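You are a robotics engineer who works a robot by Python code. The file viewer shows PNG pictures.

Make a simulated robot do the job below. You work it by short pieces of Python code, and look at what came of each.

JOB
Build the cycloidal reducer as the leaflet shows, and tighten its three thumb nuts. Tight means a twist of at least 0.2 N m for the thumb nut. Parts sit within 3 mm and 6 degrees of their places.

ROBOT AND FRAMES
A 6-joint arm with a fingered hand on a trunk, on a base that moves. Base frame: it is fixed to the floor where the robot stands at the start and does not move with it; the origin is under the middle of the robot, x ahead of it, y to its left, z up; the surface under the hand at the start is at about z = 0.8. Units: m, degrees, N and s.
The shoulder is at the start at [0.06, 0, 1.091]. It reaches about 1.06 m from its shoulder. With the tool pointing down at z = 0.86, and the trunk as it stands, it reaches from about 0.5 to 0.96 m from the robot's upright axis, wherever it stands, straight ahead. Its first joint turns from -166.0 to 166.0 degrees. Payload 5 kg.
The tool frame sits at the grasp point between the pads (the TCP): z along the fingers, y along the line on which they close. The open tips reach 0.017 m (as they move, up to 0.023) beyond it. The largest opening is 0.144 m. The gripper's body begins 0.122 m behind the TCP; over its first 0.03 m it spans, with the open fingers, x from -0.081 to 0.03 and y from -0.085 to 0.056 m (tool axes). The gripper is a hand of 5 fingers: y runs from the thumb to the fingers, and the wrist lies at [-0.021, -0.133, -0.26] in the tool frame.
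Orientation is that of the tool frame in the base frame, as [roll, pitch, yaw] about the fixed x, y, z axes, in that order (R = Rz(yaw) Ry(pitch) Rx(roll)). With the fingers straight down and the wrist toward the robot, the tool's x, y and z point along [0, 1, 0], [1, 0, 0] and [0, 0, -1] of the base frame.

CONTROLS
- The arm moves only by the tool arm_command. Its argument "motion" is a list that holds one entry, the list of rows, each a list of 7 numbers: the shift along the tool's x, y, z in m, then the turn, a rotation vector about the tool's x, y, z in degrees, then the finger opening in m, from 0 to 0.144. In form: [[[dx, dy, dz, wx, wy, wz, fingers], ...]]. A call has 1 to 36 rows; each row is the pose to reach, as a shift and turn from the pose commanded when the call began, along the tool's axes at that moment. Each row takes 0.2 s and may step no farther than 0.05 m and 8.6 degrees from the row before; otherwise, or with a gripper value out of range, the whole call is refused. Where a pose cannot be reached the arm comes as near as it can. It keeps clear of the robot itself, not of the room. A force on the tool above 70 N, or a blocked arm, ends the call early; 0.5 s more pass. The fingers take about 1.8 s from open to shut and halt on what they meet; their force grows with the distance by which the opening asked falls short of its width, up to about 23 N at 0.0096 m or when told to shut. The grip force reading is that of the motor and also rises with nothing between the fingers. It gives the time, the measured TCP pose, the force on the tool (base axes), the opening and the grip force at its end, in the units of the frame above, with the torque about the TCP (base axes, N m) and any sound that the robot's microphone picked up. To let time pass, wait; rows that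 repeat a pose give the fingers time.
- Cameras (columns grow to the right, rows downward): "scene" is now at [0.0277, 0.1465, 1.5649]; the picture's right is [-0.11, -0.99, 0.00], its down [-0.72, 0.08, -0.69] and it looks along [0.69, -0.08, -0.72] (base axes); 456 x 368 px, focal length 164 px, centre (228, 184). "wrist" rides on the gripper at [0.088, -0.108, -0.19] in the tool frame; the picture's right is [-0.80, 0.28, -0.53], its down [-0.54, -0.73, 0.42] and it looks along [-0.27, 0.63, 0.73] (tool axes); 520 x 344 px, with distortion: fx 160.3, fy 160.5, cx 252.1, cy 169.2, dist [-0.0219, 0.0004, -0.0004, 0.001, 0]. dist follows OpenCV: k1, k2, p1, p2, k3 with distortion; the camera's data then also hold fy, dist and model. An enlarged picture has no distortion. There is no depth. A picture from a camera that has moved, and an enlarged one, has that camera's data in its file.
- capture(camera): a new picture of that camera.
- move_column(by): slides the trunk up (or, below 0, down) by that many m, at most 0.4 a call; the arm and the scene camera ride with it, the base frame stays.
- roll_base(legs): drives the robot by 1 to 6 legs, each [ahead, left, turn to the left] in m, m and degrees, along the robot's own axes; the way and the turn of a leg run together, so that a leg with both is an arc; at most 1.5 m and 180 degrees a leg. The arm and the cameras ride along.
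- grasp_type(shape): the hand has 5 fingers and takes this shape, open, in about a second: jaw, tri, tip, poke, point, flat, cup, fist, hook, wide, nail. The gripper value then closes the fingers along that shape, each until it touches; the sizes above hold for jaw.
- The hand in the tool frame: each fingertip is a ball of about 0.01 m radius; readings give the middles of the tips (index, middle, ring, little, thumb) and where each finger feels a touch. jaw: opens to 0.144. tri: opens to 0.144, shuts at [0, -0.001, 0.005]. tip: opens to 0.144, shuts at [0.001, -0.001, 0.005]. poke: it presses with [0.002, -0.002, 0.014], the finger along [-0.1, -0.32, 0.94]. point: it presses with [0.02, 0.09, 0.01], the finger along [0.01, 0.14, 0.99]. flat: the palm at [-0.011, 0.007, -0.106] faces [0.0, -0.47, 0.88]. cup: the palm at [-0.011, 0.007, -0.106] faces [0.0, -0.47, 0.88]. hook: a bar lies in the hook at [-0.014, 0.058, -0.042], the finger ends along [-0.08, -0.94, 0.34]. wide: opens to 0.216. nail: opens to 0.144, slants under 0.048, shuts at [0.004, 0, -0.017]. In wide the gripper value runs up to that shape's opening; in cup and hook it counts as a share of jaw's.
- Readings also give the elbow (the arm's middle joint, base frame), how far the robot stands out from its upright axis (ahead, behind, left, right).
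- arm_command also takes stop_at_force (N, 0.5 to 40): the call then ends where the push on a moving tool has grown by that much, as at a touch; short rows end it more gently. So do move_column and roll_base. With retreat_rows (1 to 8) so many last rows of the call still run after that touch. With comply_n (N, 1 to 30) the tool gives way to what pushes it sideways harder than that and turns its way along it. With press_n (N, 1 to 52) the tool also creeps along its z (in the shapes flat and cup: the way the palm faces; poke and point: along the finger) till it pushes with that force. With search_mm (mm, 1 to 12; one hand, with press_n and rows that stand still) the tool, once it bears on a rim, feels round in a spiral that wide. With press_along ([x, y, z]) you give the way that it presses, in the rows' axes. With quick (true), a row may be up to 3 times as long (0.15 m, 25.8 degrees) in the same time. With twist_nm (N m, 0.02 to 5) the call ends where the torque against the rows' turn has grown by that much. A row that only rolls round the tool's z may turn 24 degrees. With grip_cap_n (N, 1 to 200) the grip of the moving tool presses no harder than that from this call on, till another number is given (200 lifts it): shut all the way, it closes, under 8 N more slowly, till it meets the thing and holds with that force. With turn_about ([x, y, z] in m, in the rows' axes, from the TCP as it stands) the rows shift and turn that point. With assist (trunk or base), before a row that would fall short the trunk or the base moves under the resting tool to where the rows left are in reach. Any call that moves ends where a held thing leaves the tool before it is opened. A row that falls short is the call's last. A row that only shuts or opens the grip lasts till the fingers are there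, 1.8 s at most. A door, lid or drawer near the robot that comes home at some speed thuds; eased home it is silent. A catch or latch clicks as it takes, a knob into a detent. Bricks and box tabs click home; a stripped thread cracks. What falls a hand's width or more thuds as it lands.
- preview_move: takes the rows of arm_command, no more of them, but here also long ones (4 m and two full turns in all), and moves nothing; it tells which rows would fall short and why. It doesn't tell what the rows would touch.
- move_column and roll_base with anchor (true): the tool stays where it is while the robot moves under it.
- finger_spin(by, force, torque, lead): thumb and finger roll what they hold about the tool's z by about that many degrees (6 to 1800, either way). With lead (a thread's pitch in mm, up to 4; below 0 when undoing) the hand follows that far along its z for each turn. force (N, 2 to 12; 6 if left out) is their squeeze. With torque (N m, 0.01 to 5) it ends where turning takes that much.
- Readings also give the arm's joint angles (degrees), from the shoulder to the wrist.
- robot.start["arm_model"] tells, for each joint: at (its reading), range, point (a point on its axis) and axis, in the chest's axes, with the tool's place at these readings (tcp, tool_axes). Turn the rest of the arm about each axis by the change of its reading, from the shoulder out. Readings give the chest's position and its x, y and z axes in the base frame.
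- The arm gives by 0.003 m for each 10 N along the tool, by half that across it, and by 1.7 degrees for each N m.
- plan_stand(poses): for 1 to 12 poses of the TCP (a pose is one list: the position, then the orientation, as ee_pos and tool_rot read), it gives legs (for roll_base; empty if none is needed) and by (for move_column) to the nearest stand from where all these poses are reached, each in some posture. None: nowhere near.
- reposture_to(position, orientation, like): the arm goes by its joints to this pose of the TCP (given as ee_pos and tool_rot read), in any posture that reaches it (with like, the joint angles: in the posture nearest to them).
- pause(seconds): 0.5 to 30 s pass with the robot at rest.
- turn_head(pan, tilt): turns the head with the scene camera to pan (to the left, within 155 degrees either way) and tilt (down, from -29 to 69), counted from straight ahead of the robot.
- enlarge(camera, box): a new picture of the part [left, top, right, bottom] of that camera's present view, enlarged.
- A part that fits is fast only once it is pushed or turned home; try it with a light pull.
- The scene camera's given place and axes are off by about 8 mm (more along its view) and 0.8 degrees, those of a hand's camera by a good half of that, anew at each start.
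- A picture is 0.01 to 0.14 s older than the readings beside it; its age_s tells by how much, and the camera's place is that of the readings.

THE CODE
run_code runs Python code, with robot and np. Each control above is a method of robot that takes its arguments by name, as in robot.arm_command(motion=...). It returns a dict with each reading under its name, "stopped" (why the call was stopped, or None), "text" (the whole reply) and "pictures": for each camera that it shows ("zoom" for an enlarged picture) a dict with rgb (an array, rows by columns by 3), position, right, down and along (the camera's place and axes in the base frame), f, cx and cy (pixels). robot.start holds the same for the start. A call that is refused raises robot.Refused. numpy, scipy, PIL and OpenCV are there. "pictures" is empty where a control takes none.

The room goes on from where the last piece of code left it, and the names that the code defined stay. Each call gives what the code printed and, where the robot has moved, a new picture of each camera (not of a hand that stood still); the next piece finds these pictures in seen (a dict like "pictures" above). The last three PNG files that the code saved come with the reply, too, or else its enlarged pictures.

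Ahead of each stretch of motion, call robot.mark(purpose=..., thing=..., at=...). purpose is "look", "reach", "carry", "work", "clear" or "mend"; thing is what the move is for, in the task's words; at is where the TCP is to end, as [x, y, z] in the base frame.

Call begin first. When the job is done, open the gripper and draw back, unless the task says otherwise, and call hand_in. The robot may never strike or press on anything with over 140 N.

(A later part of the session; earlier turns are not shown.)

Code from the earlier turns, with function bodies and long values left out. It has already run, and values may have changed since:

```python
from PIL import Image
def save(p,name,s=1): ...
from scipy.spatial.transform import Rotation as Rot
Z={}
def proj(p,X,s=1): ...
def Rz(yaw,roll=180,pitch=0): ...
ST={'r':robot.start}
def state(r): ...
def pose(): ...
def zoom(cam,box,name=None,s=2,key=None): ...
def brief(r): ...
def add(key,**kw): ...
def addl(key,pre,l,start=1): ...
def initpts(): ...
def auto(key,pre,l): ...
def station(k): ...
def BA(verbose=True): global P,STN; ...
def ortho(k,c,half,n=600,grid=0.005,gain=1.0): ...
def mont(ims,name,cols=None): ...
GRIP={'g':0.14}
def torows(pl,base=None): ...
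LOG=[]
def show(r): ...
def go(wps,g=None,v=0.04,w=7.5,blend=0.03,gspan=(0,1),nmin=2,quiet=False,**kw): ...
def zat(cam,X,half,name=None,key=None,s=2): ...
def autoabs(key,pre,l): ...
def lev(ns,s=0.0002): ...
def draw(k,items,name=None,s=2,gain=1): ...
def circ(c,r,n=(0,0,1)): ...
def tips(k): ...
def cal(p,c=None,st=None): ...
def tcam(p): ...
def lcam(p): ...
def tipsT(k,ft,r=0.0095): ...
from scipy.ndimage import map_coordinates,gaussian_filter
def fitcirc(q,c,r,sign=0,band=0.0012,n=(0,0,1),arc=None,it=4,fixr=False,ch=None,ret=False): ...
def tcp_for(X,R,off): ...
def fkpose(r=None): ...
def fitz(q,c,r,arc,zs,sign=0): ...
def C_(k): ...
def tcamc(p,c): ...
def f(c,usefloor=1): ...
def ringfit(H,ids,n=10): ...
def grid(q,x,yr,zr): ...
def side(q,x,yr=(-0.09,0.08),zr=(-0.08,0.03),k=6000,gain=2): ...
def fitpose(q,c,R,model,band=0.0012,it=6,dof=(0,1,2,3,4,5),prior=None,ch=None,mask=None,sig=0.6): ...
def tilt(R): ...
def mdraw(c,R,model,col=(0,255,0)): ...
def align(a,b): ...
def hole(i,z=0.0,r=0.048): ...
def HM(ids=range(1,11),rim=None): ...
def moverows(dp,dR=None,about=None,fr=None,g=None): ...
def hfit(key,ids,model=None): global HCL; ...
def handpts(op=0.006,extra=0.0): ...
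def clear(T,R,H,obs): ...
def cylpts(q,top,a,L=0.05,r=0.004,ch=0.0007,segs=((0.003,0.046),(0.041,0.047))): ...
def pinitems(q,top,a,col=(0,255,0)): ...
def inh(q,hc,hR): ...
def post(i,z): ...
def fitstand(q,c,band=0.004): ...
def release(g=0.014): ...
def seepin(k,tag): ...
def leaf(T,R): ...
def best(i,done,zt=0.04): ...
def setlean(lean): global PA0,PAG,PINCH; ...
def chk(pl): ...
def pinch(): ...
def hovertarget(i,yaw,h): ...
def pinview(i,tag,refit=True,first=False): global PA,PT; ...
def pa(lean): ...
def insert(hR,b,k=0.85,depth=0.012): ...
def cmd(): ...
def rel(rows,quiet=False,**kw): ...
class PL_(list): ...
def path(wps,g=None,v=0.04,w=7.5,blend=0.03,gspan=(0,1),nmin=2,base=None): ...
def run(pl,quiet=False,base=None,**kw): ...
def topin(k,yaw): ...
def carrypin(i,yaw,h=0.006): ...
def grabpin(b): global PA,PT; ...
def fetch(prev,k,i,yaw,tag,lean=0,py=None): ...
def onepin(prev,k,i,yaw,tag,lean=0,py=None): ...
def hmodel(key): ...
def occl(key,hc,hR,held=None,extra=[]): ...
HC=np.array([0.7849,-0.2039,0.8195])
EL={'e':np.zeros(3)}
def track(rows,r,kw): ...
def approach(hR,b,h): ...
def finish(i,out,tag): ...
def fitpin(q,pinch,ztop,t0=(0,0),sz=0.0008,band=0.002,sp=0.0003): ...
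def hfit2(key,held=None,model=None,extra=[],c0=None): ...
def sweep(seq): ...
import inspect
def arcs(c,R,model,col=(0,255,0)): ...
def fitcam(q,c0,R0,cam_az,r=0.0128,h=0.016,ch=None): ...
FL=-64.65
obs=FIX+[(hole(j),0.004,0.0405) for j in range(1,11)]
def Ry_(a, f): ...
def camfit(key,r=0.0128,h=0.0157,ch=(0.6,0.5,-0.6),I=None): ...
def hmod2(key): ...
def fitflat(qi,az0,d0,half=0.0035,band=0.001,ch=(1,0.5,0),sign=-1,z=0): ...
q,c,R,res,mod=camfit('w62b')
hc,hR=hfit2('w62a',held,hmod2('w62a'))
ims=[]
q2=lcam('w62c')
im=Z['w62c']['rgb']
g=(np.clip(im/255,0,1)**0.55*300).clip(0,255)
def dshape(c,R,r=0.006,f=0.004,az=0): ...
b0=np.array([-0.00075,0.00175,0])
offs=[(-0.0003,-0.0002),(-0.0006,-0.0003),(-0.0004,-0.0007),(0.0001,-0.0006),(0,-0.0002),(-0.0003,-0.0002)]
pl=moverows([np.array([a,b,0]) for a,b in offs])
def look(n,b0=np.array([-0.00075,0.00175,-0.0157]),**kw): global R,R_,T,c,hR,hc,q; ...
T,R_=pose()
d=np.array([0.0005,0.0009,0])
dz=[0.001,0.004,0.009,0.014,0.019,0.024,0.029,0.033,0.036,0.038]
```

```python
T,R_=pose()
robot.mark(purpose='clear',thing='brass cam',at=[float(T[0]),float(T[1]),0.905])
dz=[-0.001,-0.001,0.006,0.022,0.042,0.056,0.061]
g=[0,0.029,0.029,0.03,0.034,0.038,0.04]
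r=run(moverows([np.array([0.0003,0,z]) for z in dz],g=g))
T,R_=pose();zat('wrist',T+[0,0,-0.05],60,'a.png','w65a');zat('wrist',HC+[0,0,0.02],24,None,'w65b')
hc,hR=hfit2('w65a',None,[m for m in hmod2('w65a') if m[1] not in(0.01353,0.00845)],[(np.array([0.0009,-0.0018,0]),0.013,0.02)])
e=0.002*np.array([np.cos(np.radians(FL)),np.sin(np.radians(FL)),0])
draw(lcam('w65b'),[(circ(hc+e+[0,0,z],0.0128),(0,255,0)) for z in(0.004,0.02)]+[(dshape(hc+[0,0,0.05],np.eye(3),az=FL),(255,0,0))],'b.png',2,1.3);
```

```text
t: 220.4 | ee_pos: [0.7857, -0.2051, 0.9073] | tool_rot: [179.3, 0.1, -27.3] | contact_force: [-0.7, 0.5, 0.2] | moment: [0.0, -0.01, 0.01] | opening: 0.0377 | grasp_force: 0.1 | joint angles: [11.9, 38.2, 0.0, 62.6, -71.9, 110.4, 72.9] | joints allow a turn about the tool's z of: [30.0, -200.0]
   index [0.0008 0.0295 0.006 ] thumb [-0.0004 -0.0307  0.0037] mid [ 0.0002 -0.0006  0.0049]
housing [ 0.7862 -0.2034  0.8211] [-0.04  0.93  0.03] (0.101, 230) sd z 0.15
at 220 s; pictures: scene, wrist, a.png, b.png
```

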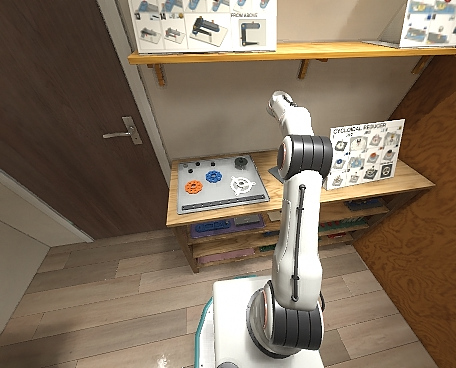

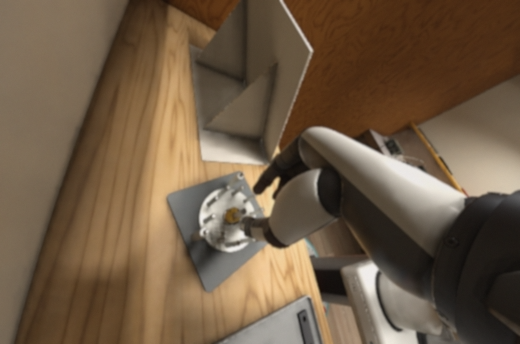

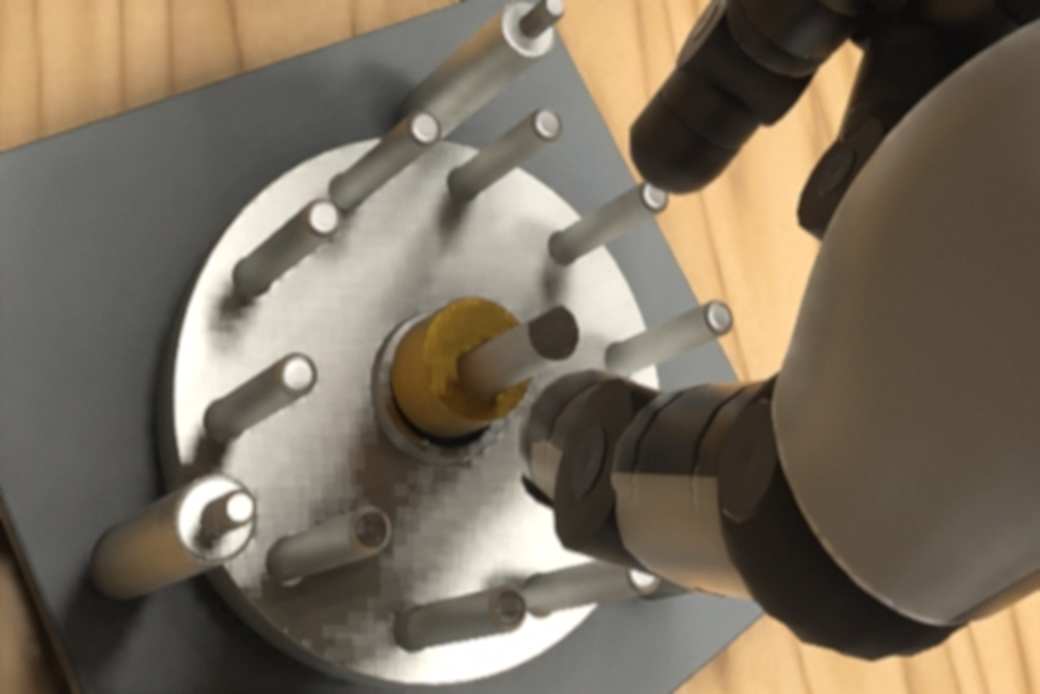

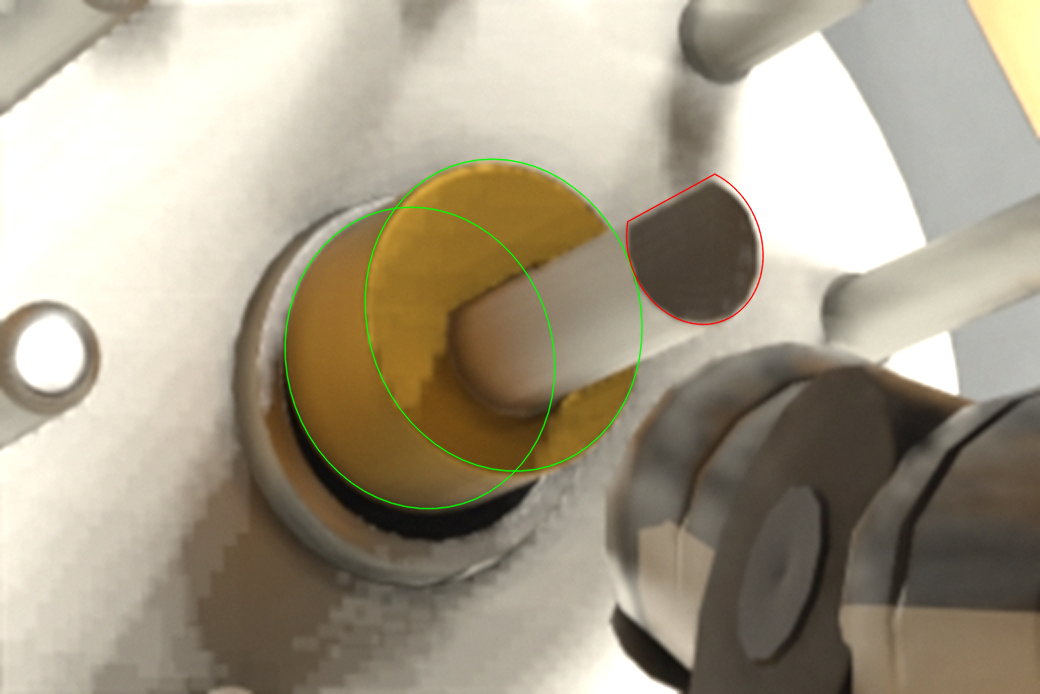

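```python
def cyc(cl=0.0005,n=216,e=0.002):
    t=np.linspace(0,2*np.pi,n,endpoint=False);p=0.048*np.exp(1j*t)-e*np.exp(10j*t);d=1j*0.048*np.exp(1j*t)-10j*e*np.exp(10j*t);u=-1j*d/np.abs(d);p=p-u*(0.004+cl)
    return np.stack([p.real,p.imag,0*t],1),np.stack([u.real,u.imag,0*t],1)     # a valley along +x
def cpts(c,r,step=None,arcs=None):
    st=step or max(3,min(15,0.03/r));th=np.radians(np.arange(0,360,st) if arcs is None else np.concatenate([np.arange(a,b,st) for a,b in arcs]))
    u=np.stack([np.cos(th),np.sin(th),0*th],1);return np.array(c)+r*u,u
src=inspect.getsource(fitpose).replace('def fitpose','def fitpts')
a=src.index("        st=max(3");b=src.index("    M=np.concatenate(M)")
src=src[:a]+"        M.append(m[0]);U.append(m[1]);S.append(np.full(len(m[0]),m[2]))\n"+src[b:]
exec(src)
def RZ(a): return Rot.from_euler('z',a,degrees=True).as_matrix()
ims=[]
for k,cc in(('w58b',(0.800,0.216,0.8125)),('w58o',(0.736,0.323,0.8125))):
    ims.append(ortho(lcam(k),cc,0.055,690,0.01,1.3))
mont(ims,'a.png')
save(Z['w58b'],'b.png',2);save(Z['w58o'],'c.png',2)
```

```text
at 220 s; pictures: a.png, b.png, c.png
```

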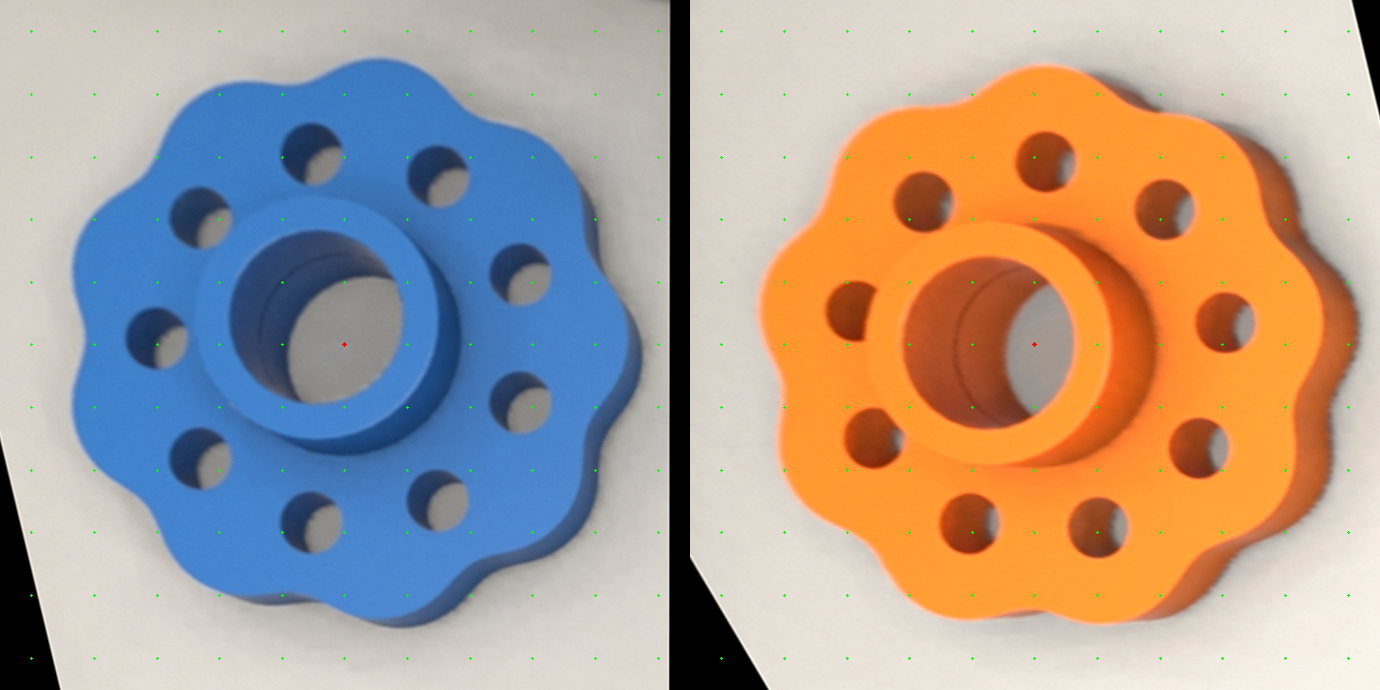

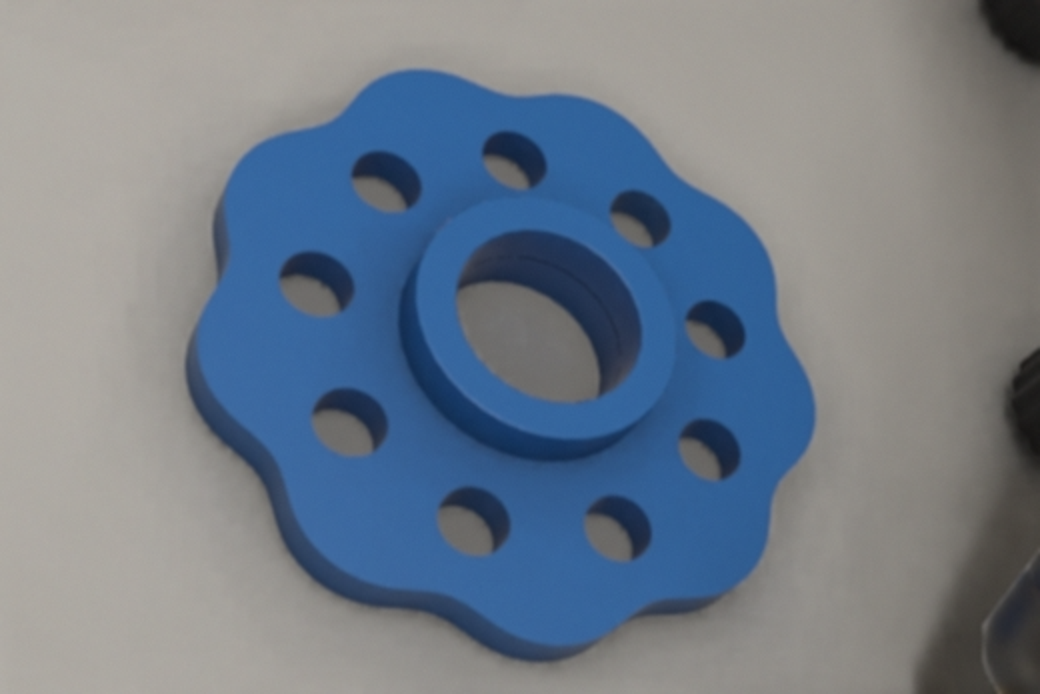

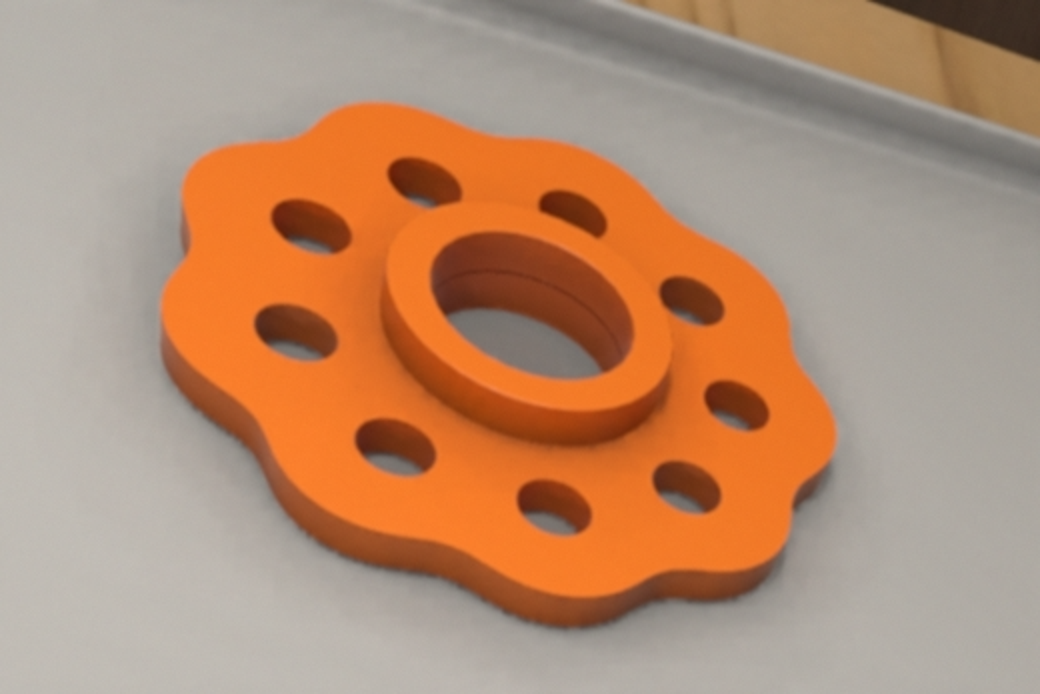

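```python
DP=dict(rh=0.030,hr=0.005,cl=0.0005,rc=0.019,rb=0.0135,hcol=0.008)
def dmodel(kind,az=None,collar=True,**kw):
    d=dict(DP,**kw);M,U=cyc(d['cl']);ph=0 if kind=='b' else 20
    m=[(M,U,0)]+[(*cpts(RZ(ph+40*i)@[d['rh'],0,0],d['hr'],15),0) for i in range(9)]
    if collar: m+=[(*cpts((0,0,d['hcol']),d['rb'],5),0)]
    return m
def pdraw(c,R,m,col=(0,255,0)): return [(c+np.r_[M,M[:1]]@R.T if np.linalg.norm(M[0]-M[-1])<0.004 else c+M@R.T,col) for M,U,s in m]
DF={}
for k,kind,cc,a0,ch in(('w58b','b',(0.801,0.2162,0.8125),10,(-1,0,1.2)),('w58o','o',(0.7355,0.3223,0.8125),17.5,(1.2,0,-1))):
    q=lcam(k);c,R,e,sd=fitpts(q,cc,RZ(a0),dmodel(kind,collar=False)[1:],band=0.0015,it=6,dof=(0,1,2,5));print(kind,c,np.degrees(Rot.from_matrix(R).as_rotvec()).round(2),e)
    qi=inh(q,c,R);DF[kind]=(c,R)
    print(' hole r',[round(fitcirc(qi,RZ((0 if kind=='b' else 20)+40*i)@[0.03,0,0],0.005,band=0.0008)[1]*1000,2) for i in range(9)])
    # profile clearance
    g=gaussian_filter(np.asarray(q['rgb']).astype(float)@np.array(ch),0.6);M,U=cyc(0);d=np.linspace(-0.002,0.001,91);uv=proj(qi,(M[:,None]+d[None,:,None]*U[:,None]).reshape(-1,3))
    I=map_coordinates(g,[uv[:,1],uv[:,0]],order=3).reshape(len(M),-1);dd=d[np.gradient(I,axis=1).argmin(1)]
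    far=(U@(qi['position']/np.linalg.norm(qi['position'])))<-0.05
    print(' profile offset by phase',[round(np.median(dd[far&(np.arange(216)%24//4==j)])*1000,2) for j in range(6)])
    az=np.degrees(np.arctan2(*qi['position'][1::-1]))
    for h in (0.007,0.0075,0.008): print(' collar',h,[ (np.round(x[0][:2]*1000,2),round(x[1]*1000,2)) for x in [fitcirc(qi,(0,0,h),0.0135),fitcirc(qi,(0,0,h),0.019)]])
    print(' collar foot',fitcirc(qi,(0,0,0),0.019,arc=[(az-70,az+70)]))
```

```text
b [0.8014 0.2166 0.8116] [0.   0.   9.93] (0.026, 212)
 hole r [np.float64(4.87), np.float64(4.85), np.float64(4.89), np.float64(4.88), np.float64(4.88), np.float64(4.87), np.float64(4.88), np.float64(4.86), np.float64(4.87)]
 profile offset by phase [np.float64(-0.47), np.float64(-0.53), np.float64(-0.53), np.float64(-0.53), np.float64(-0.53), np.float64(-0.5)]
 collar 0.007 [(array([0.47, 0.48]), np.float64(13.47)), (array([0.41, 0.38]), np.float64(18.89))]
 collar 0.0075 [(array([0.21, 0.24]), np.float64(13.44)), (array([0.15, 0.14]), np.float64(18.85))]
 collar 0.008 [(array([-0.06, -0.01]), np.float64(13.41)), (array([-0.11, -0.11]), np.float64(18.81))]
 collar foot (array([0.0003, 0.0002, 0.    ]), np.float64(0.019015803880835687), 0.02226576621924479)
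o [0.7354 0.3234 0.8113] [ 0.    0.   18.18] (0.085, 207)
 hole r [np.float64(4.88), np.float64(4.89), np.float64(4.87), np.float64(4.89), np.float64(4.89), np.float64(4.89), np.float64(4.89), np.float64(4.87), np.float64(4.87)]
 profile offset by phase [np.float64(-0.38), np.float64(-0.43), np.float64(-0.4), np.float64(-0.43), np.float64(-0.42), np.float64(-0.4)]
 collar 0.007 [(array([0.38, 0.82]), np.float64(13.46)), (array([0.41, 0.81]), np.float64(19.11))]
 collar 0.0075 [(array([0.15, 0.34]), np.float64(13.43)), (array([0.19, 0.33]), np.float64(19.07))]
 collar 0.008 [(array([-0.08, -0.13]), np.float64(13.4)), (array([-0.04, -0.15]), np.float64(19.02))]
 collar foot (array([0.0001, 0.0001, 0.    ]), np.float64(0.018927098843985964), 0.05083876312061635)
at 220 s; pictures: none, as the robot has not moved
```

```python
cb=DF['b'][0];YB=-28.65-5.42;Rb=Rz(YB)
NOFF=np.array([0.003,0,0])
Tb=np.array([cb[0],cb[1],0.8125-0.008+0.022])-Rb@NOFF
ch=np.array(ST['r']['chest position']);sweep([((0.79,0.0,0.905),-30),(Tb,YB),(Tb-[0,0,0.022],YB)])
robot.mark(purpose='reach',thing='blue disc',at=[float(Tb[0]),float(Tb[1]),0.8045])
r=state(robot.grasp_type(shape='nail'));GRIP['g']=0.144;show(r)
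pl=path([(np.array([0.795,0.10,0.905]),Rz(-32)),(Tb+[0,-0.005,0.035],Rb),(Tb,Rb)],g=0.047,v=0.04,blend=0.03,gspan=(0,0.7))
chk(pl);print([tuple(p.round(3)) for p,R,g in pl[-7:]])
```

```text
[0.79  0.    0.905] -30 [ -6.  38.  63. -74. 126.  81.] 0.0 wrist [0.84 0.13 1.17] leaf 260
[0.799 0.218 0.826] -34.07 [-23.  57.  42. -80. 146.  85.] 0.0 wrist [0.86 0.34 1.09] leaf 485
[0.799 0.218 0.804] -34.07 [-23.  58.  44. -75. 141.  90.] 0.0 wrist [0.86 0.34 1.06] leaf 488
t: 221.3 | ee_pos: [0.7856, -0.2052, 0.9074] | tool_rot: [179.3, 0.1, -27.3] | contact_force: [0.6, 0.5, 0.2] | moment: [-0.01, -0.03, -0.01] | opening: 0.1363 | grasp_force: 0.1 | joint angles: [11.9, 38.2, 0.0, 62.6, -71.9, 110.4, 72.9]
   index [0.     0.0787 0.0052] thumb [-0.0001 -0.0814  0.0028] mid [-0.0001 -0.0013  0.004 ]
n 14 end [-23.  57.  42. -80. 146.  85.   0.] j4max 65.0 j6min 110.0 step 5.0 leaflet 69
[(np.float64(0.794), np.float64(0.062), np.float64(0.905)), (np.float64(0.795), np.float64(0.099), np.float64(0.903)), (np.float64(0.796), np.float64(0.134), np.float64(0.892)), (np.float64(0.797), np.float64(0.169), np.float64(0.879)), (np.float64(0.798), np.float64(0.202), np.float64(0.864)), (np.float64(0.799), np.float64(0.216), np.float64(0.839)), (np.float64(0.799), np.float64(0.218), np.float64(0.826))]
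at 221 s; pictures: scene, wrist
```

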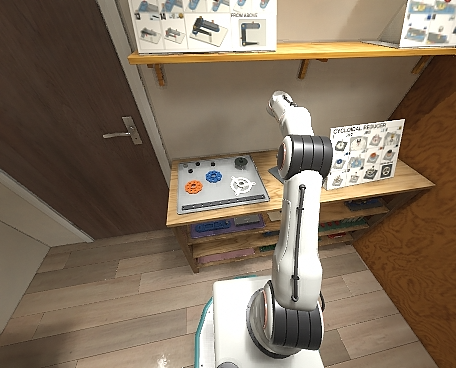

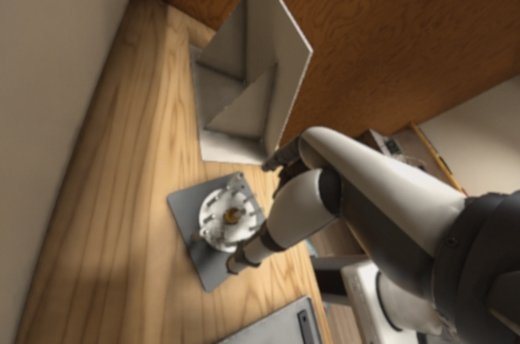

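```python
import re
for t in LOG:
    if 'nail' in t:
        L=dict(l.split(': ',1) for l in t.split('\n') if ': ' in l)
        ft=eval(L['fingertips']);print(L['t'],L['ee_pos'],L['opening'],ft[0],ft[4],ft[1],L.get('touch','')[:70],L['contact_force'])
print([ (j['at'],j['range']) for j in robot.start['arm_model']['joints']] if 'joints' in robot.start['arm_model'] else robot.start['arm_model'])
```

```text
7.9 [0.9165, 0.1441, 0.8748] 0.0408 [0.0034, 0.0318, -0.0152] [0.0014, -0.0321, -0.0172] [-0.0122, -0.005, -0.067]  [0.4, -0.1, 0.3]
9.6 [0.9242, 0.1466, 0.8154] 0.0408 [0.0034, 0.0318, -0.0152] [0.0028, -0.0316, -0.0168] [-0.0122, -0.005, -0.067]  [-0.5, 0.5, 0.4]
10.9 [0.9235, 0.1465, 0.8043] 0.0407 [0.0034, 0.0318, -0.0152] [0.0034, -0.031, -0.0178] [-0.0122, -0.005, -0.067]  [0.5, 0.0, 1.8]
12.0 [0.9242, 0.1481, 0.8397] 0.0407 [0.0034, 0.0318, -0.0152] [0.0026, -0.0319, -0.018] [-0.0122, -0.005, -0.067]  [0.0, 0.7, -0.3]
28.0 [0.9056, 0.1471, 0.8126] 0.042 [0.0024, 0.0303, -0.0164] [0.0023, -0.0323, -0.0183] [-0.011, -0.0055, -0.0671]  [-1.2, -0.3, 0.0]
29.5 [0.9055, 0.1451, 0.7998] 0.042 [0.0024, 0.0303, -0.0164] [0.0023, -0.0323, -0.0183] [-0.011, -0.0055, -0.0671] [-, -, [-0.0446, 0.0364, -0.0394], -, -] [0.5, 0.9, 1.6]
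31.4 [0.9053, 0.1454, 0.7994] 0.0253 [0.0035, 0.0209, -0.0158] [0.0033, -0.0264, -0.0186] [-0.0113, -0.0051, -0.0813] [[0.0046, 0.0139, -0.0142], -, -, -, [0.0026, -0.0181, -0.0149]] [0.6, 0.2, 2.4]
32.5 [0.9054, 0.146, 0.8179] 0.0239 [0.0036, 0.0196, -0.0157] [0.0033, -0.0264, -0.0186] [-0.0124, -0.0039, -0.0821] [[0.0016, 0.0125, -0.013], -, -, -, [0.0, -0.018, -0.0077]] [-0.5, -0.5, -1.0]
37.3 [0.7829, -0.2068, 0.8965] 0.0235 [0.0038, 0.0213, -0.0165] [0.0033, -0.0264, -0.0186] [-0.0124, -0.0039, -0.0821] [[0.0036, 0.0134, -0.0138], -, -, -, [-0.0004, -0.0184, -0.0071]] [0.8, -0.6, 0.3]
38.4 [0.7835, -0.2049, 0.8734] 0.0223 [0.0024, 0.021, -0.0149] [0.003, -0.0253, -0.0189] [-0.0126, -0.0044, -0.0784] [[0.0032, 0.0128, -0.0129], -, -, -, [-0.0001, -0.0184, -0.0069]] [-0.6, 0.5, -0.3]
40.1 [0.7839, -0.2037, 0.8675] 0.0224 [0.0024, 0.021, -0.0149] [0.003, -0.0253, -0.0189] [-0.0127, -0.0048, -0.0764] [[0.0038, 0.0131, -0.0141], -, -, -, [-0.0008, -0.0179, -0.0074]] [0.0, -0.8, 0.0]
42.0 [0.785, -0.2051, 0.852] 0.0224 [0.0024, 0.021, -0.0149] [0.003, -0.0253, -0.0189] [-0.0127, -0.0048, -0.0764] [[0.0045, 0.0124, -0.0144], -, -, -, [-0.0008, -0.0179, -0.0074]] [-1.5, 0.1, 0.7]
44.5 [0.783, -0.2056, 0.8177] 0.0229 [0.0038, 0.0202, -0.0154] [0.003, -0.0253, -0.0189] [-0.0124, -0.0028, -0.0825] [[0.0008, 0.0121, -0.0112], -, -, -, [-0.0012, -0.0174, -0.0067]] [-0.3, -0.1, -0.4]
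45.7 [0.784, -0.2057, 0.817] 0.0234 [0.0038, 0.0202, -0.0154] [0.0028, -0.0258, -0.0175] [-0.0124, -0.0028, -0.0825] [[0.0009, 0.015, -0.0097], -, -, -, [-0.0007, -0.0176, -0.0066]] [-0.3, 0.2, 0.0]
47.6 [0.7842, -0.2014, 0.8188] 0.038 [0.0023, 0.0301, -0.015] [0.0022, -0.0303, -0.018] [-0.0128, -0.005, -0.064] [-, [-0.0226, 0.0508, -0.0488], -, -, -] [2.9, 4.2, -2.0]
49.2 [0.7779, -0.1981, 0.9084] 0.0391 [0.0025, 0.0298, -0.0154] [0.0035, -0.0314, -0.0184] [-0.0124, -0.005, -0.0672]  [0.6, 0.8, 0.4]
{'at': [-0.92, -14.42, 0.0, 126.72, -10.21, 35.61, -7.46], 'range': [[-164.0, 164.0], [-84.0, 118.0], [0.0, 0.0], [2.0, 147.0], [-164.0, 164.0], [-164.0, 164.0], [-172.0, 172.0]], 'point': [[0.0596, -0.0004, -0.1714], [0.0595, -0.0005, 0.0003], [0.0331, -0.0009, 0.103], [0.0092, -0.0014, 0.3526], [0.1455, 0.0008, 0.339], [0.4037, 0.005, 0.2333], [0.4458, 0.005, 0.1774]], 'axis': [[0.0004, 0.0004, -1.0], [-0.0161, 0.9999, 0.0004], [0.0, 0.0, 0.0], [-0.0161, 0.9999, 0.0004], [0.9253, 0.015, -0.379], [0.3909, 0.8587, -0.3313], [0.6022, 0.0003, -0.7983]], 'slides': [False, False, False, False, False, False, False], 'tcp': [0.5371, 0.0264, -0.0268], 'tool_axes': [[-0.0001, 1.0, 0.0004], [1.0, 0.0001, 0.0005], [0.0005, 0.0004, -1.0]]}
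at 221 s; pictures: none, as the robot has not moved
```

```python
Tb[2]=0.834
pl=path([(np.array([0.795,0.11,0.905]),Rz(-32)),(Tb+[0,-0.005,0.035],Rb),(Tb,Rb)],g=0.046,v=0.04,blend=0.03,gspan=(0,0.7))
r=run(pl)
T,R_=pose();zat('wrist',cb+[0,0,0.01],55,'a.png','w66a')
def dfit(key,kind,c,R,dof=(0,1,2,5),band=0.003,mask=None,prior=None):
    q=lcam(key)
    c,R,e,sd=fitpts(q,c,R,dmodel(kind,collar=False)[1:],band=band,it=3,dof=(0,1),mask=mask)
    c,R,e,sd=fitpts(q,c,R,dmodel(kind,hr=0.00488,cl=0.00045,rb=0.0134,hcol=0.0079),band=0.001,it=6,dof=dof,mask=mask,prior=prior)
    return q,c,R,e
q,c,R,e=dfit('w66a','b',cb,DF['b'][1]);print(c,np.degrees(Rot.from_matrix(R).as_rotvec()).round(2),e,'in tool',(R_.T@(c-T)*1000).round(1))
draw(q,pdraw(c,R,dmodel('b')),'b.png',2,1.3);
```

```text
landed off by [-1.1 -3.1  0.7] [ 0.11 -0.19  0.27]
t: 225.2 | ee_pos: [0.7978, 0.2151, 0.8347] | tool_rot: [-179.8, -0.1, -33.8] | contact_force: [0.1, 0.0, 0.1] | moment: [0.0, -0.02, -0.03] | opening: 0.0443 | grasp_force: 0.1 | joint angles: [-22.5, 55.4, 0.0, 43.2, -79.6, 146.0, 85.2] | joints allow a turn about the tool's z of: [10.0, -120.0]
   index [ 0.0025  0.0327 -0.0162] thumb [ 0.0026 -0.0343 -0.0176] mid [ 0.0026 -0.0008 -0.0169]
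[0.802  0.2138 0.8112] [ 0.    0.   10.01] (0.04, 461) in tool [ 4.1 -1.2 23.5]
at 225 s; pictures: scene, wrist, a.png, b.png
```

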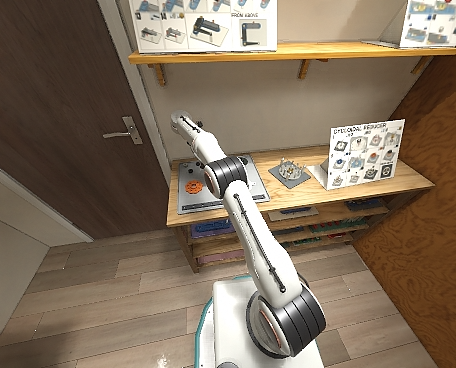

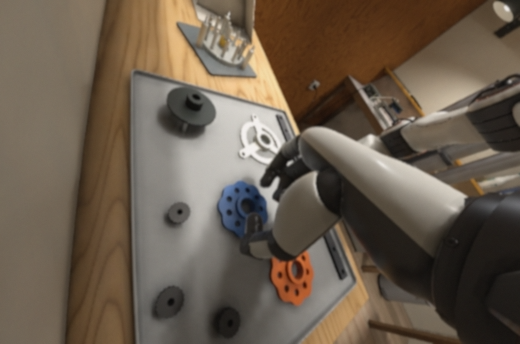

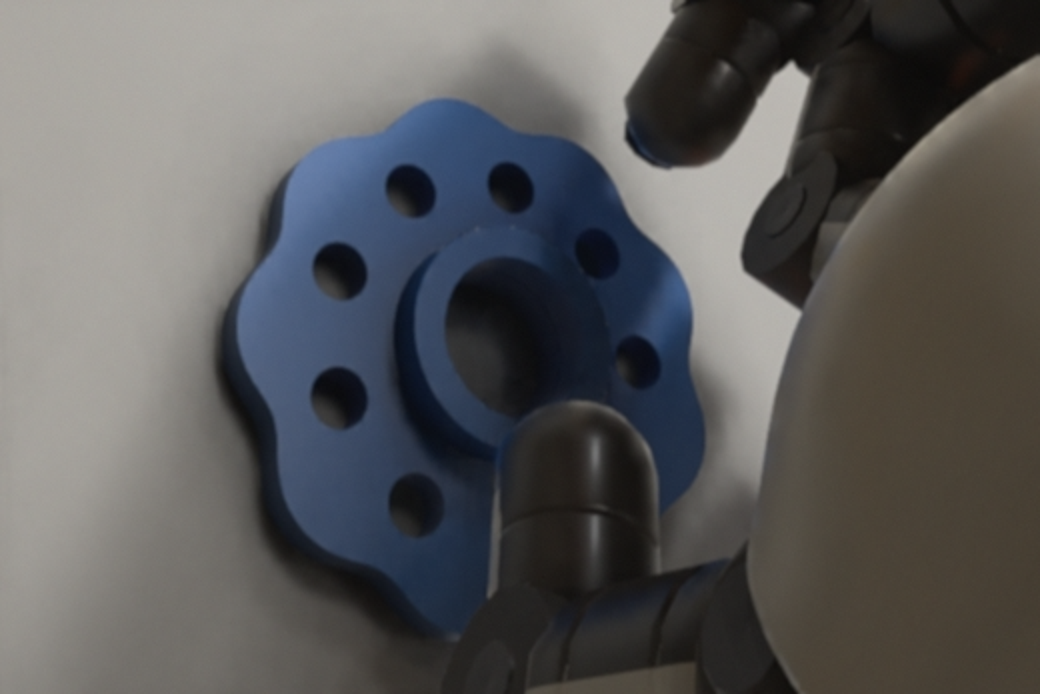

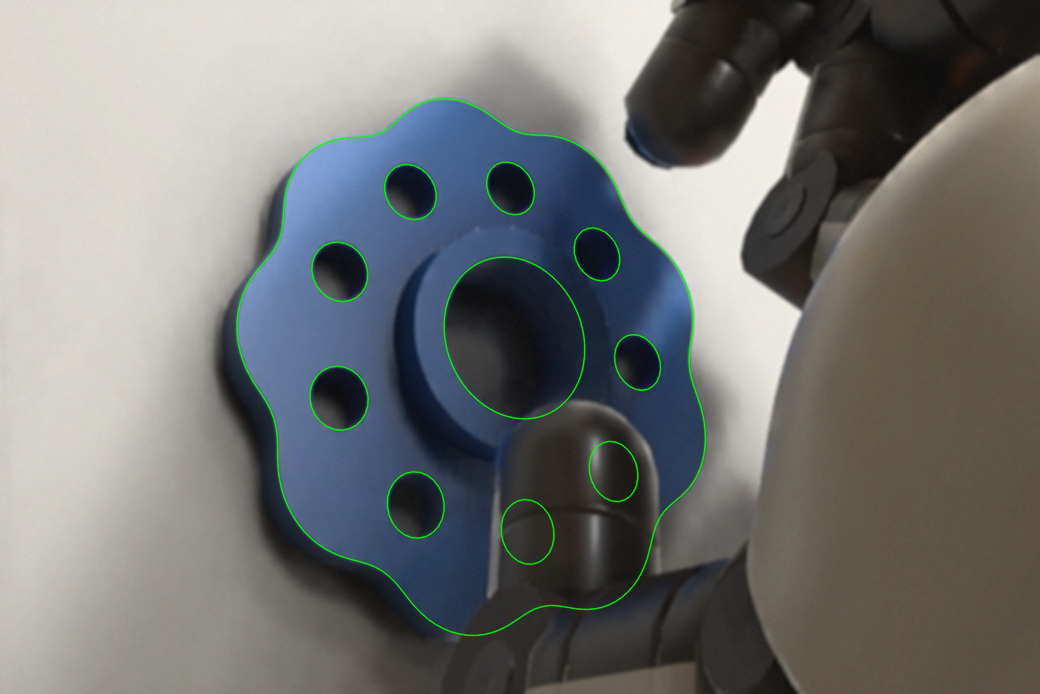

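```python
d=c-(T+R_@np.array([0.0028,-0.0015,0]));d[2]=0;d-=-EL['e']*[0.5,0.5,0];print(d)
dz=[0.005,0.012,0.019,0.023,0.025]
r=run(moverows([d*min(1,(i+1)/2)-[0,0,z] for i,z in enumerate(dz)]),stop_at_force=3)
r=rel([[0,0,0,0,0,0,0.046]]*2,press_n=3)
T,R_=pose();zat('wrist',c+[0,0,0.005],55,'a.png','w67a');q,c,R,e=dfit('w67a','b',c,R);print(c,np.degrees(Rot.from_matrix(R).as_rotvec()).round(2),e,'in tool',(R_.T@(c-T)*1000).round(1))
```

```text
[ 0.0005 -0.0025  0.    ]
t: 226.9 | ee_pos: [0.7977, 0.2144, 0.8095] | tool_rot: [-179.9, -0.1, -33.8] | contact_force: [-0.7, -0.5, -0.3] | moment: [-0.03, 0.01, 0.05] | opening: 0.0443 | grasp_force: 0.1 | joint angles: [-22.3, 56.0, 0.0, 45.6, -74.7, 139.9, 90.8] | joints allow a turn about the tool's z of: [10.0, -120.0]
   index [ 0.0025  0.0327 -0.0162] thumb [ 0.0026 -0.0343 -0.0176] mid [ 0.0026 -0.0008 -0.0169]
t: 227.6 | ee_pos: [0.7967, 0.2144, 0.8061] | tool_rot: [-179.9, -0.1, -33.8] | contact_force: [-0.2, -0.1, 0.8] | mean force: [-0.08, -0.21, -0.44] | moment: [-0.03, 0.0, 0.0] | opening: 0.0443 | grasp_force: 0.1 | touch: [[0.0051, 0.0277, -0.0045], -, -, -, -] | joint angles: [-22.3, 56.0, 0.0, 46.0, -74.2, 139.3, 91.5] | joints allow a turn about the tool's z of: [10.0, -120.0]
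   index [ 0.0025  0.0327 -0.0162] thumb [ 0.0026 -0.0343 -0.0176] mid [ 0.0026 -0.0008 -0.0169]
[0.7999 0.2151 0.8104] [ 0.    0.   10.27] (0.055, 459) in tool [ 2.2 -2.4 -4.3]
at 228 s; pictures: scene, wrist, a.png
```

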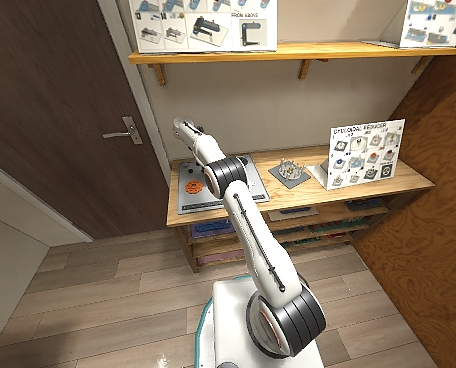

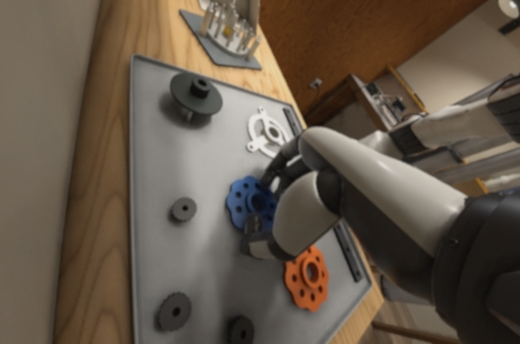

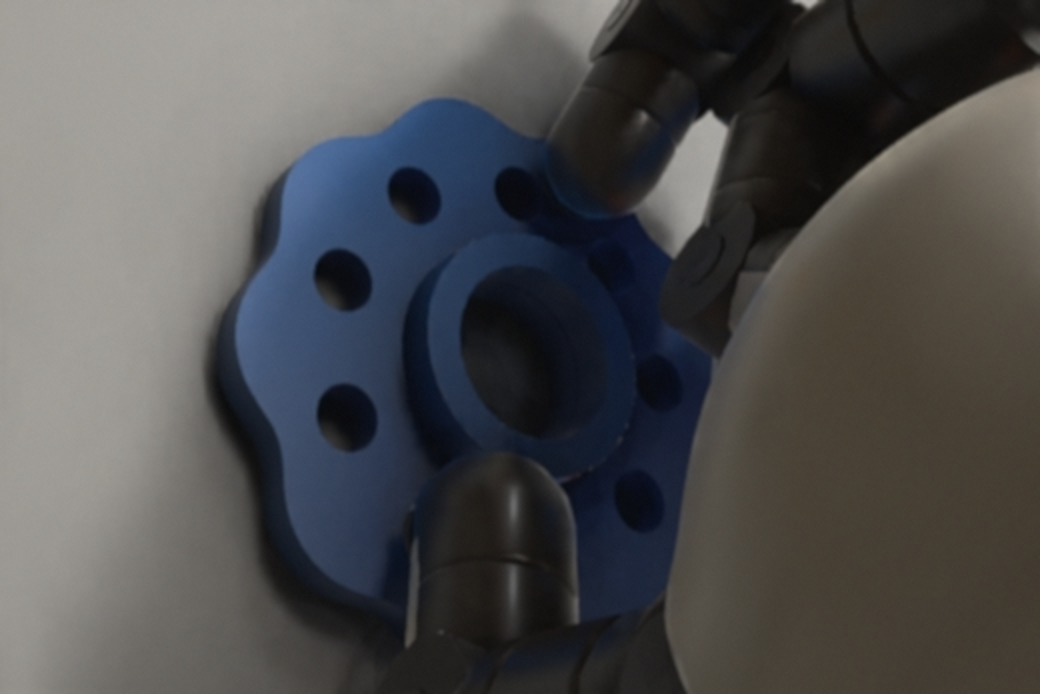

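```python
r=rel([[0,0,0,0,0,0,0.0]]*2,press_n=3,grip_cap_n=10)
robot.mark(purpose='carry',thing='blue disc',at=[0.7855,-0.2057,0.845])
r=run(moverows([np.array([0,0,z]) for z in (0.005,0.012,0.02,0.026)]))
T,R_=pose();zat('wrist',T+R_@[0.002,-0.002,-0.005],55,'a.png','w68a')
q,c,R,e=dfit('w68a','b',T+R_@[0.0022,-0.002,-0.0045],R,dof=(0,1,2,3,4,5));print(c,np.degrees(Rot.from_matrix(R).as_rotvec()).round(2),e,'in tool',(R_.T@(c-T)*1000).round(1))
draw(q,pdraw(c,R,dmodel('b')),'b.png',2,1.5);
zat('scene',T+[0,0,0.01],22,'c.png','s68');
```

```text
t: 229.5 | ee_pos: [0.7968, 0.2146, 0.8057] | tool_rot: [-179.8, -0.2, -33.8] | contact_force: [0.6, 1.2, 3.0] | mean force: [0.32, 0.72, 3.26] | moment: [0.01, 0.0, 0.01] | opening: 0.0302 | grasp_force: 10.0 | touch: [[0.0031, 0.017, -0.0133], -, -, -, [0.0006, -0.0201, -0.0123]] | joint angles: [-22.3, 56.0, 0.0, 46.2, -73.9, 139.0, 91.8] | joints allow a turn about the tool's z of: [10.0, -120.0]
   index [ 0.0035  0.0243 -0.0165] thumb [ 0.0031 -0.0284 -0.0177] mid [ 0.0033 -0.0021 -0.0171]
t: 230.8 | ee_pos: [0.7991, 0.2148, 0.8307] | tool_rot: [-179.8, -0.1, -33.8] | contact_force: [0.3, 0.4, -0.8] | moment: [0.0, -0.02, -0.01] | opening: 0.0299 | grasp_force: 10.3 | touch: [[0.0016, 0.0164, -0.0123], -, -, -, [0.0005, -0.0199, -0.0115]] | joint angles: [-22.3, 55.5, 0.0, 43.6, -78.8, 144.9, 86.1] | joints allow a turn about the tool's z of: [10.0, -120.0]
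   index [ 0.0035  0.0243 -0.0165] thumb [ 0.0031 -0.0284 -0.0177] mid [ 0.0033 -0.0021 -0.0171]
[0.8019 0.2139 0.8351] [ 0.7   0.29 10.48] (0.037, 452) in tool [ 2.8 -0.8 -4.4]
at 231 s; pictures: scene, wrist, a.png, b.png, c.png
```

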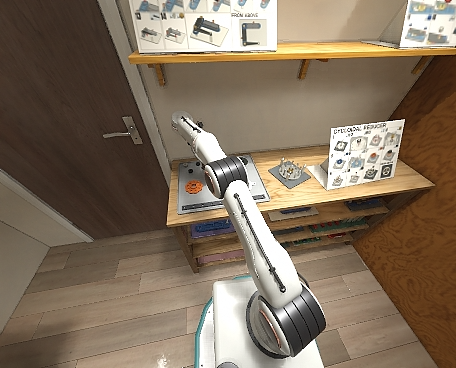

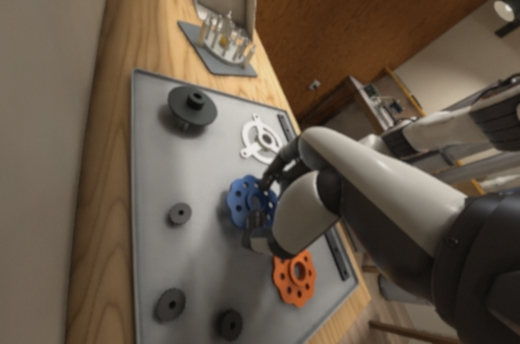

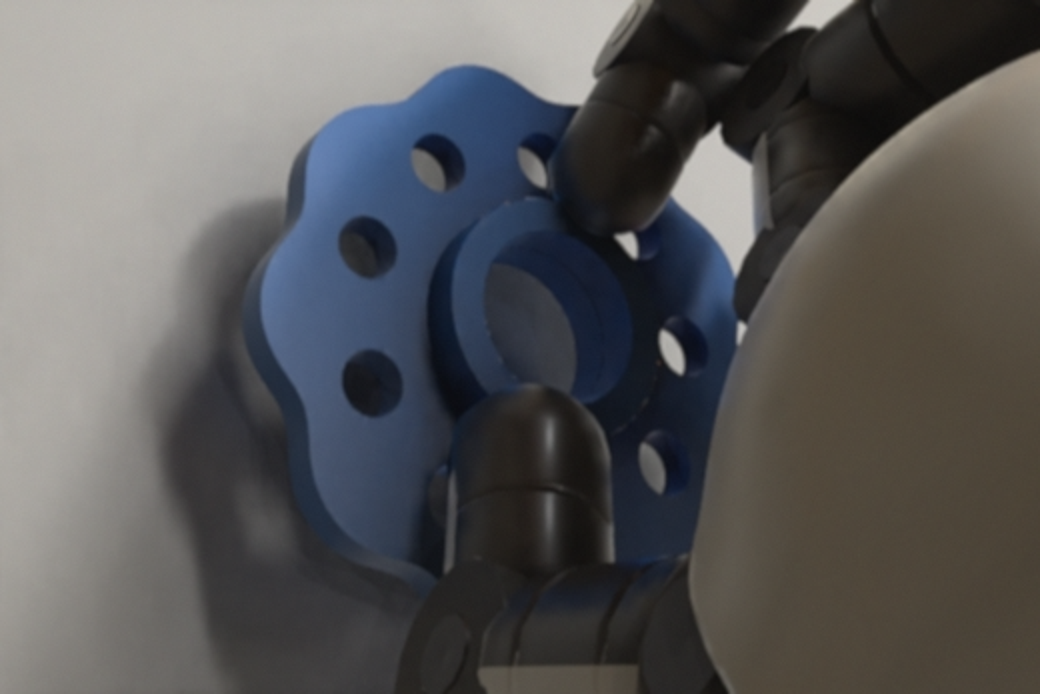

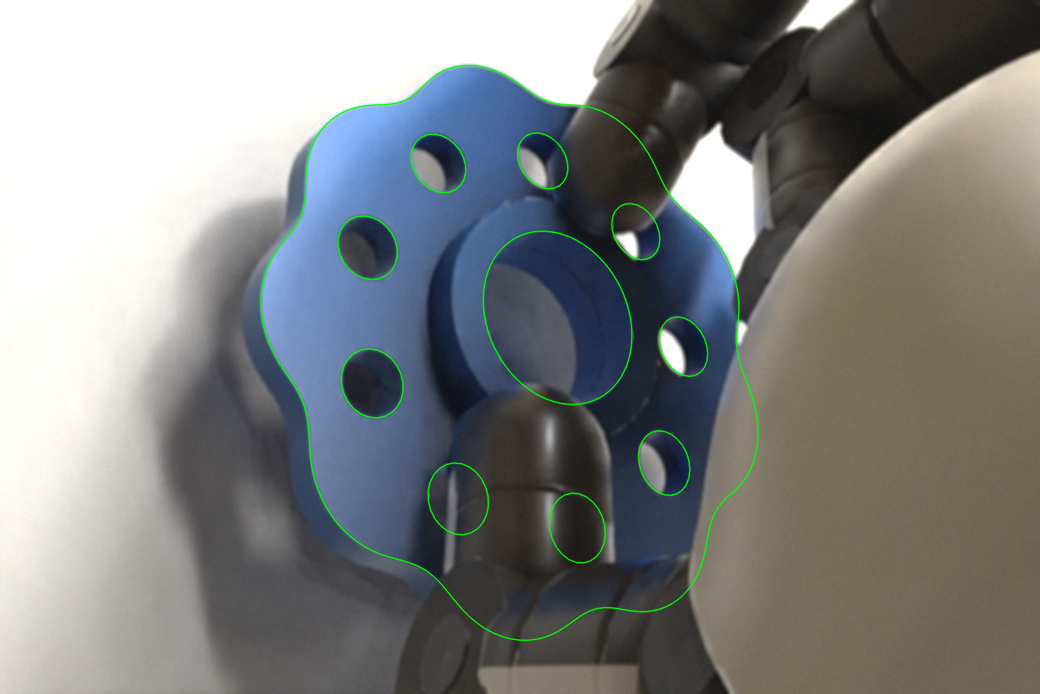

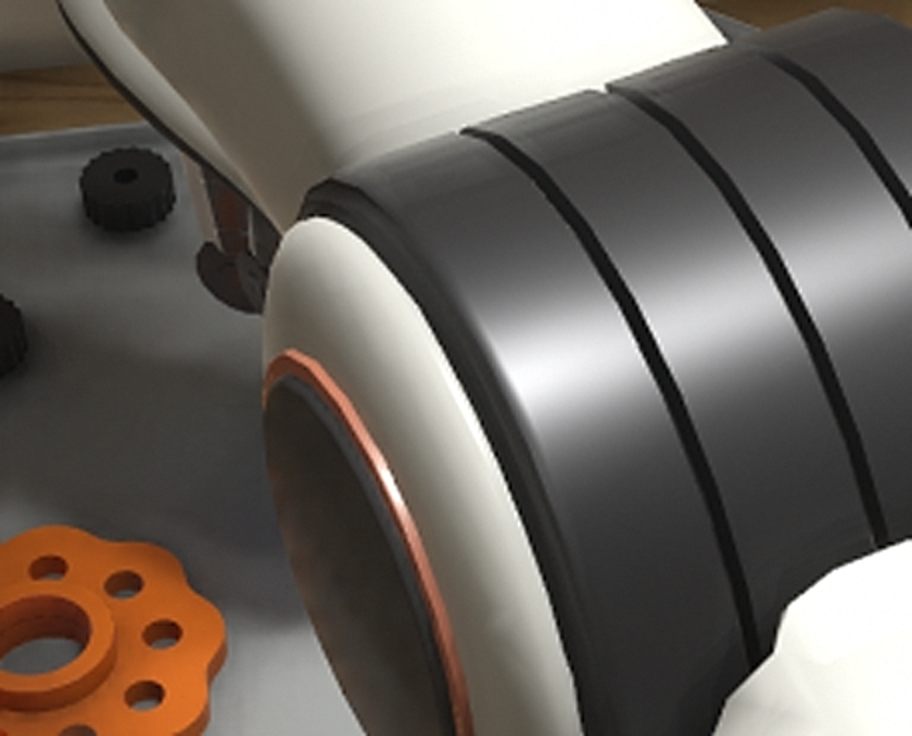

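```python
DI=dict(c=R_.T@(c-T),R=R_.T@R)
zat('wrist',T+R_@[0.002,-0.012,-0.025],90,'a.png','w68b')
qt=tcam(Z['w68b'])
Image.fromarray(side(qt,0.003,(-0.11,0.10),(-0.08,0.02),5500,2)).save('b.png')
print(ST['r']['text'])
```

```text
t: 230.8
ee_pos: [0.7991, 0.2148, 0.8307]
tool_rot: [-179.8, -0.1, -33.8]
contact_force: [0.3, 0.4, -0.8]
moment: [0.0, -0.02, -0.01]
opening: 0.0299
grasp_force: 10.3
shape: nail
fingertips: [[0.0035, 0.0243, -0.0165], [-0.0123, -0.0035, -0.085], [-0.036, -0.0065, -0.0926], [-0.0522, -0.0081, -0.0992], [0.0031, -0.0284, -0.0177]]
touch: [[0.0016, 0.0164, -0.0123], -, -, -, [0.0005, -0.0199, -0.0115]]
joint angles: [-22.3, 55.5, 0.0, 43.6, -78.8, 144.9, 86.1]
elbow: [0.4685, 0.1804, 1.1184]
joints allow a turn about the tool's z of: [10.0, -120.0]
trunk travel left (down, up): [-0.36, 0.23]
robot x, y, heading: [0.1216, 0.0624, 0.0]
stands out: [0.837, 0.319, 0.345, 0.319]
chest position: [0.124, 0.0615, 0.9513]
chest axes: [[1.0, 0.0, -0.0016], [0.0, 1.0, -0.0012], [0.0016, 0.0012, 1.0]]
head pan, tilt: [-6.6, 46.2]
at 231 s; pictures: a.png, b.png
```

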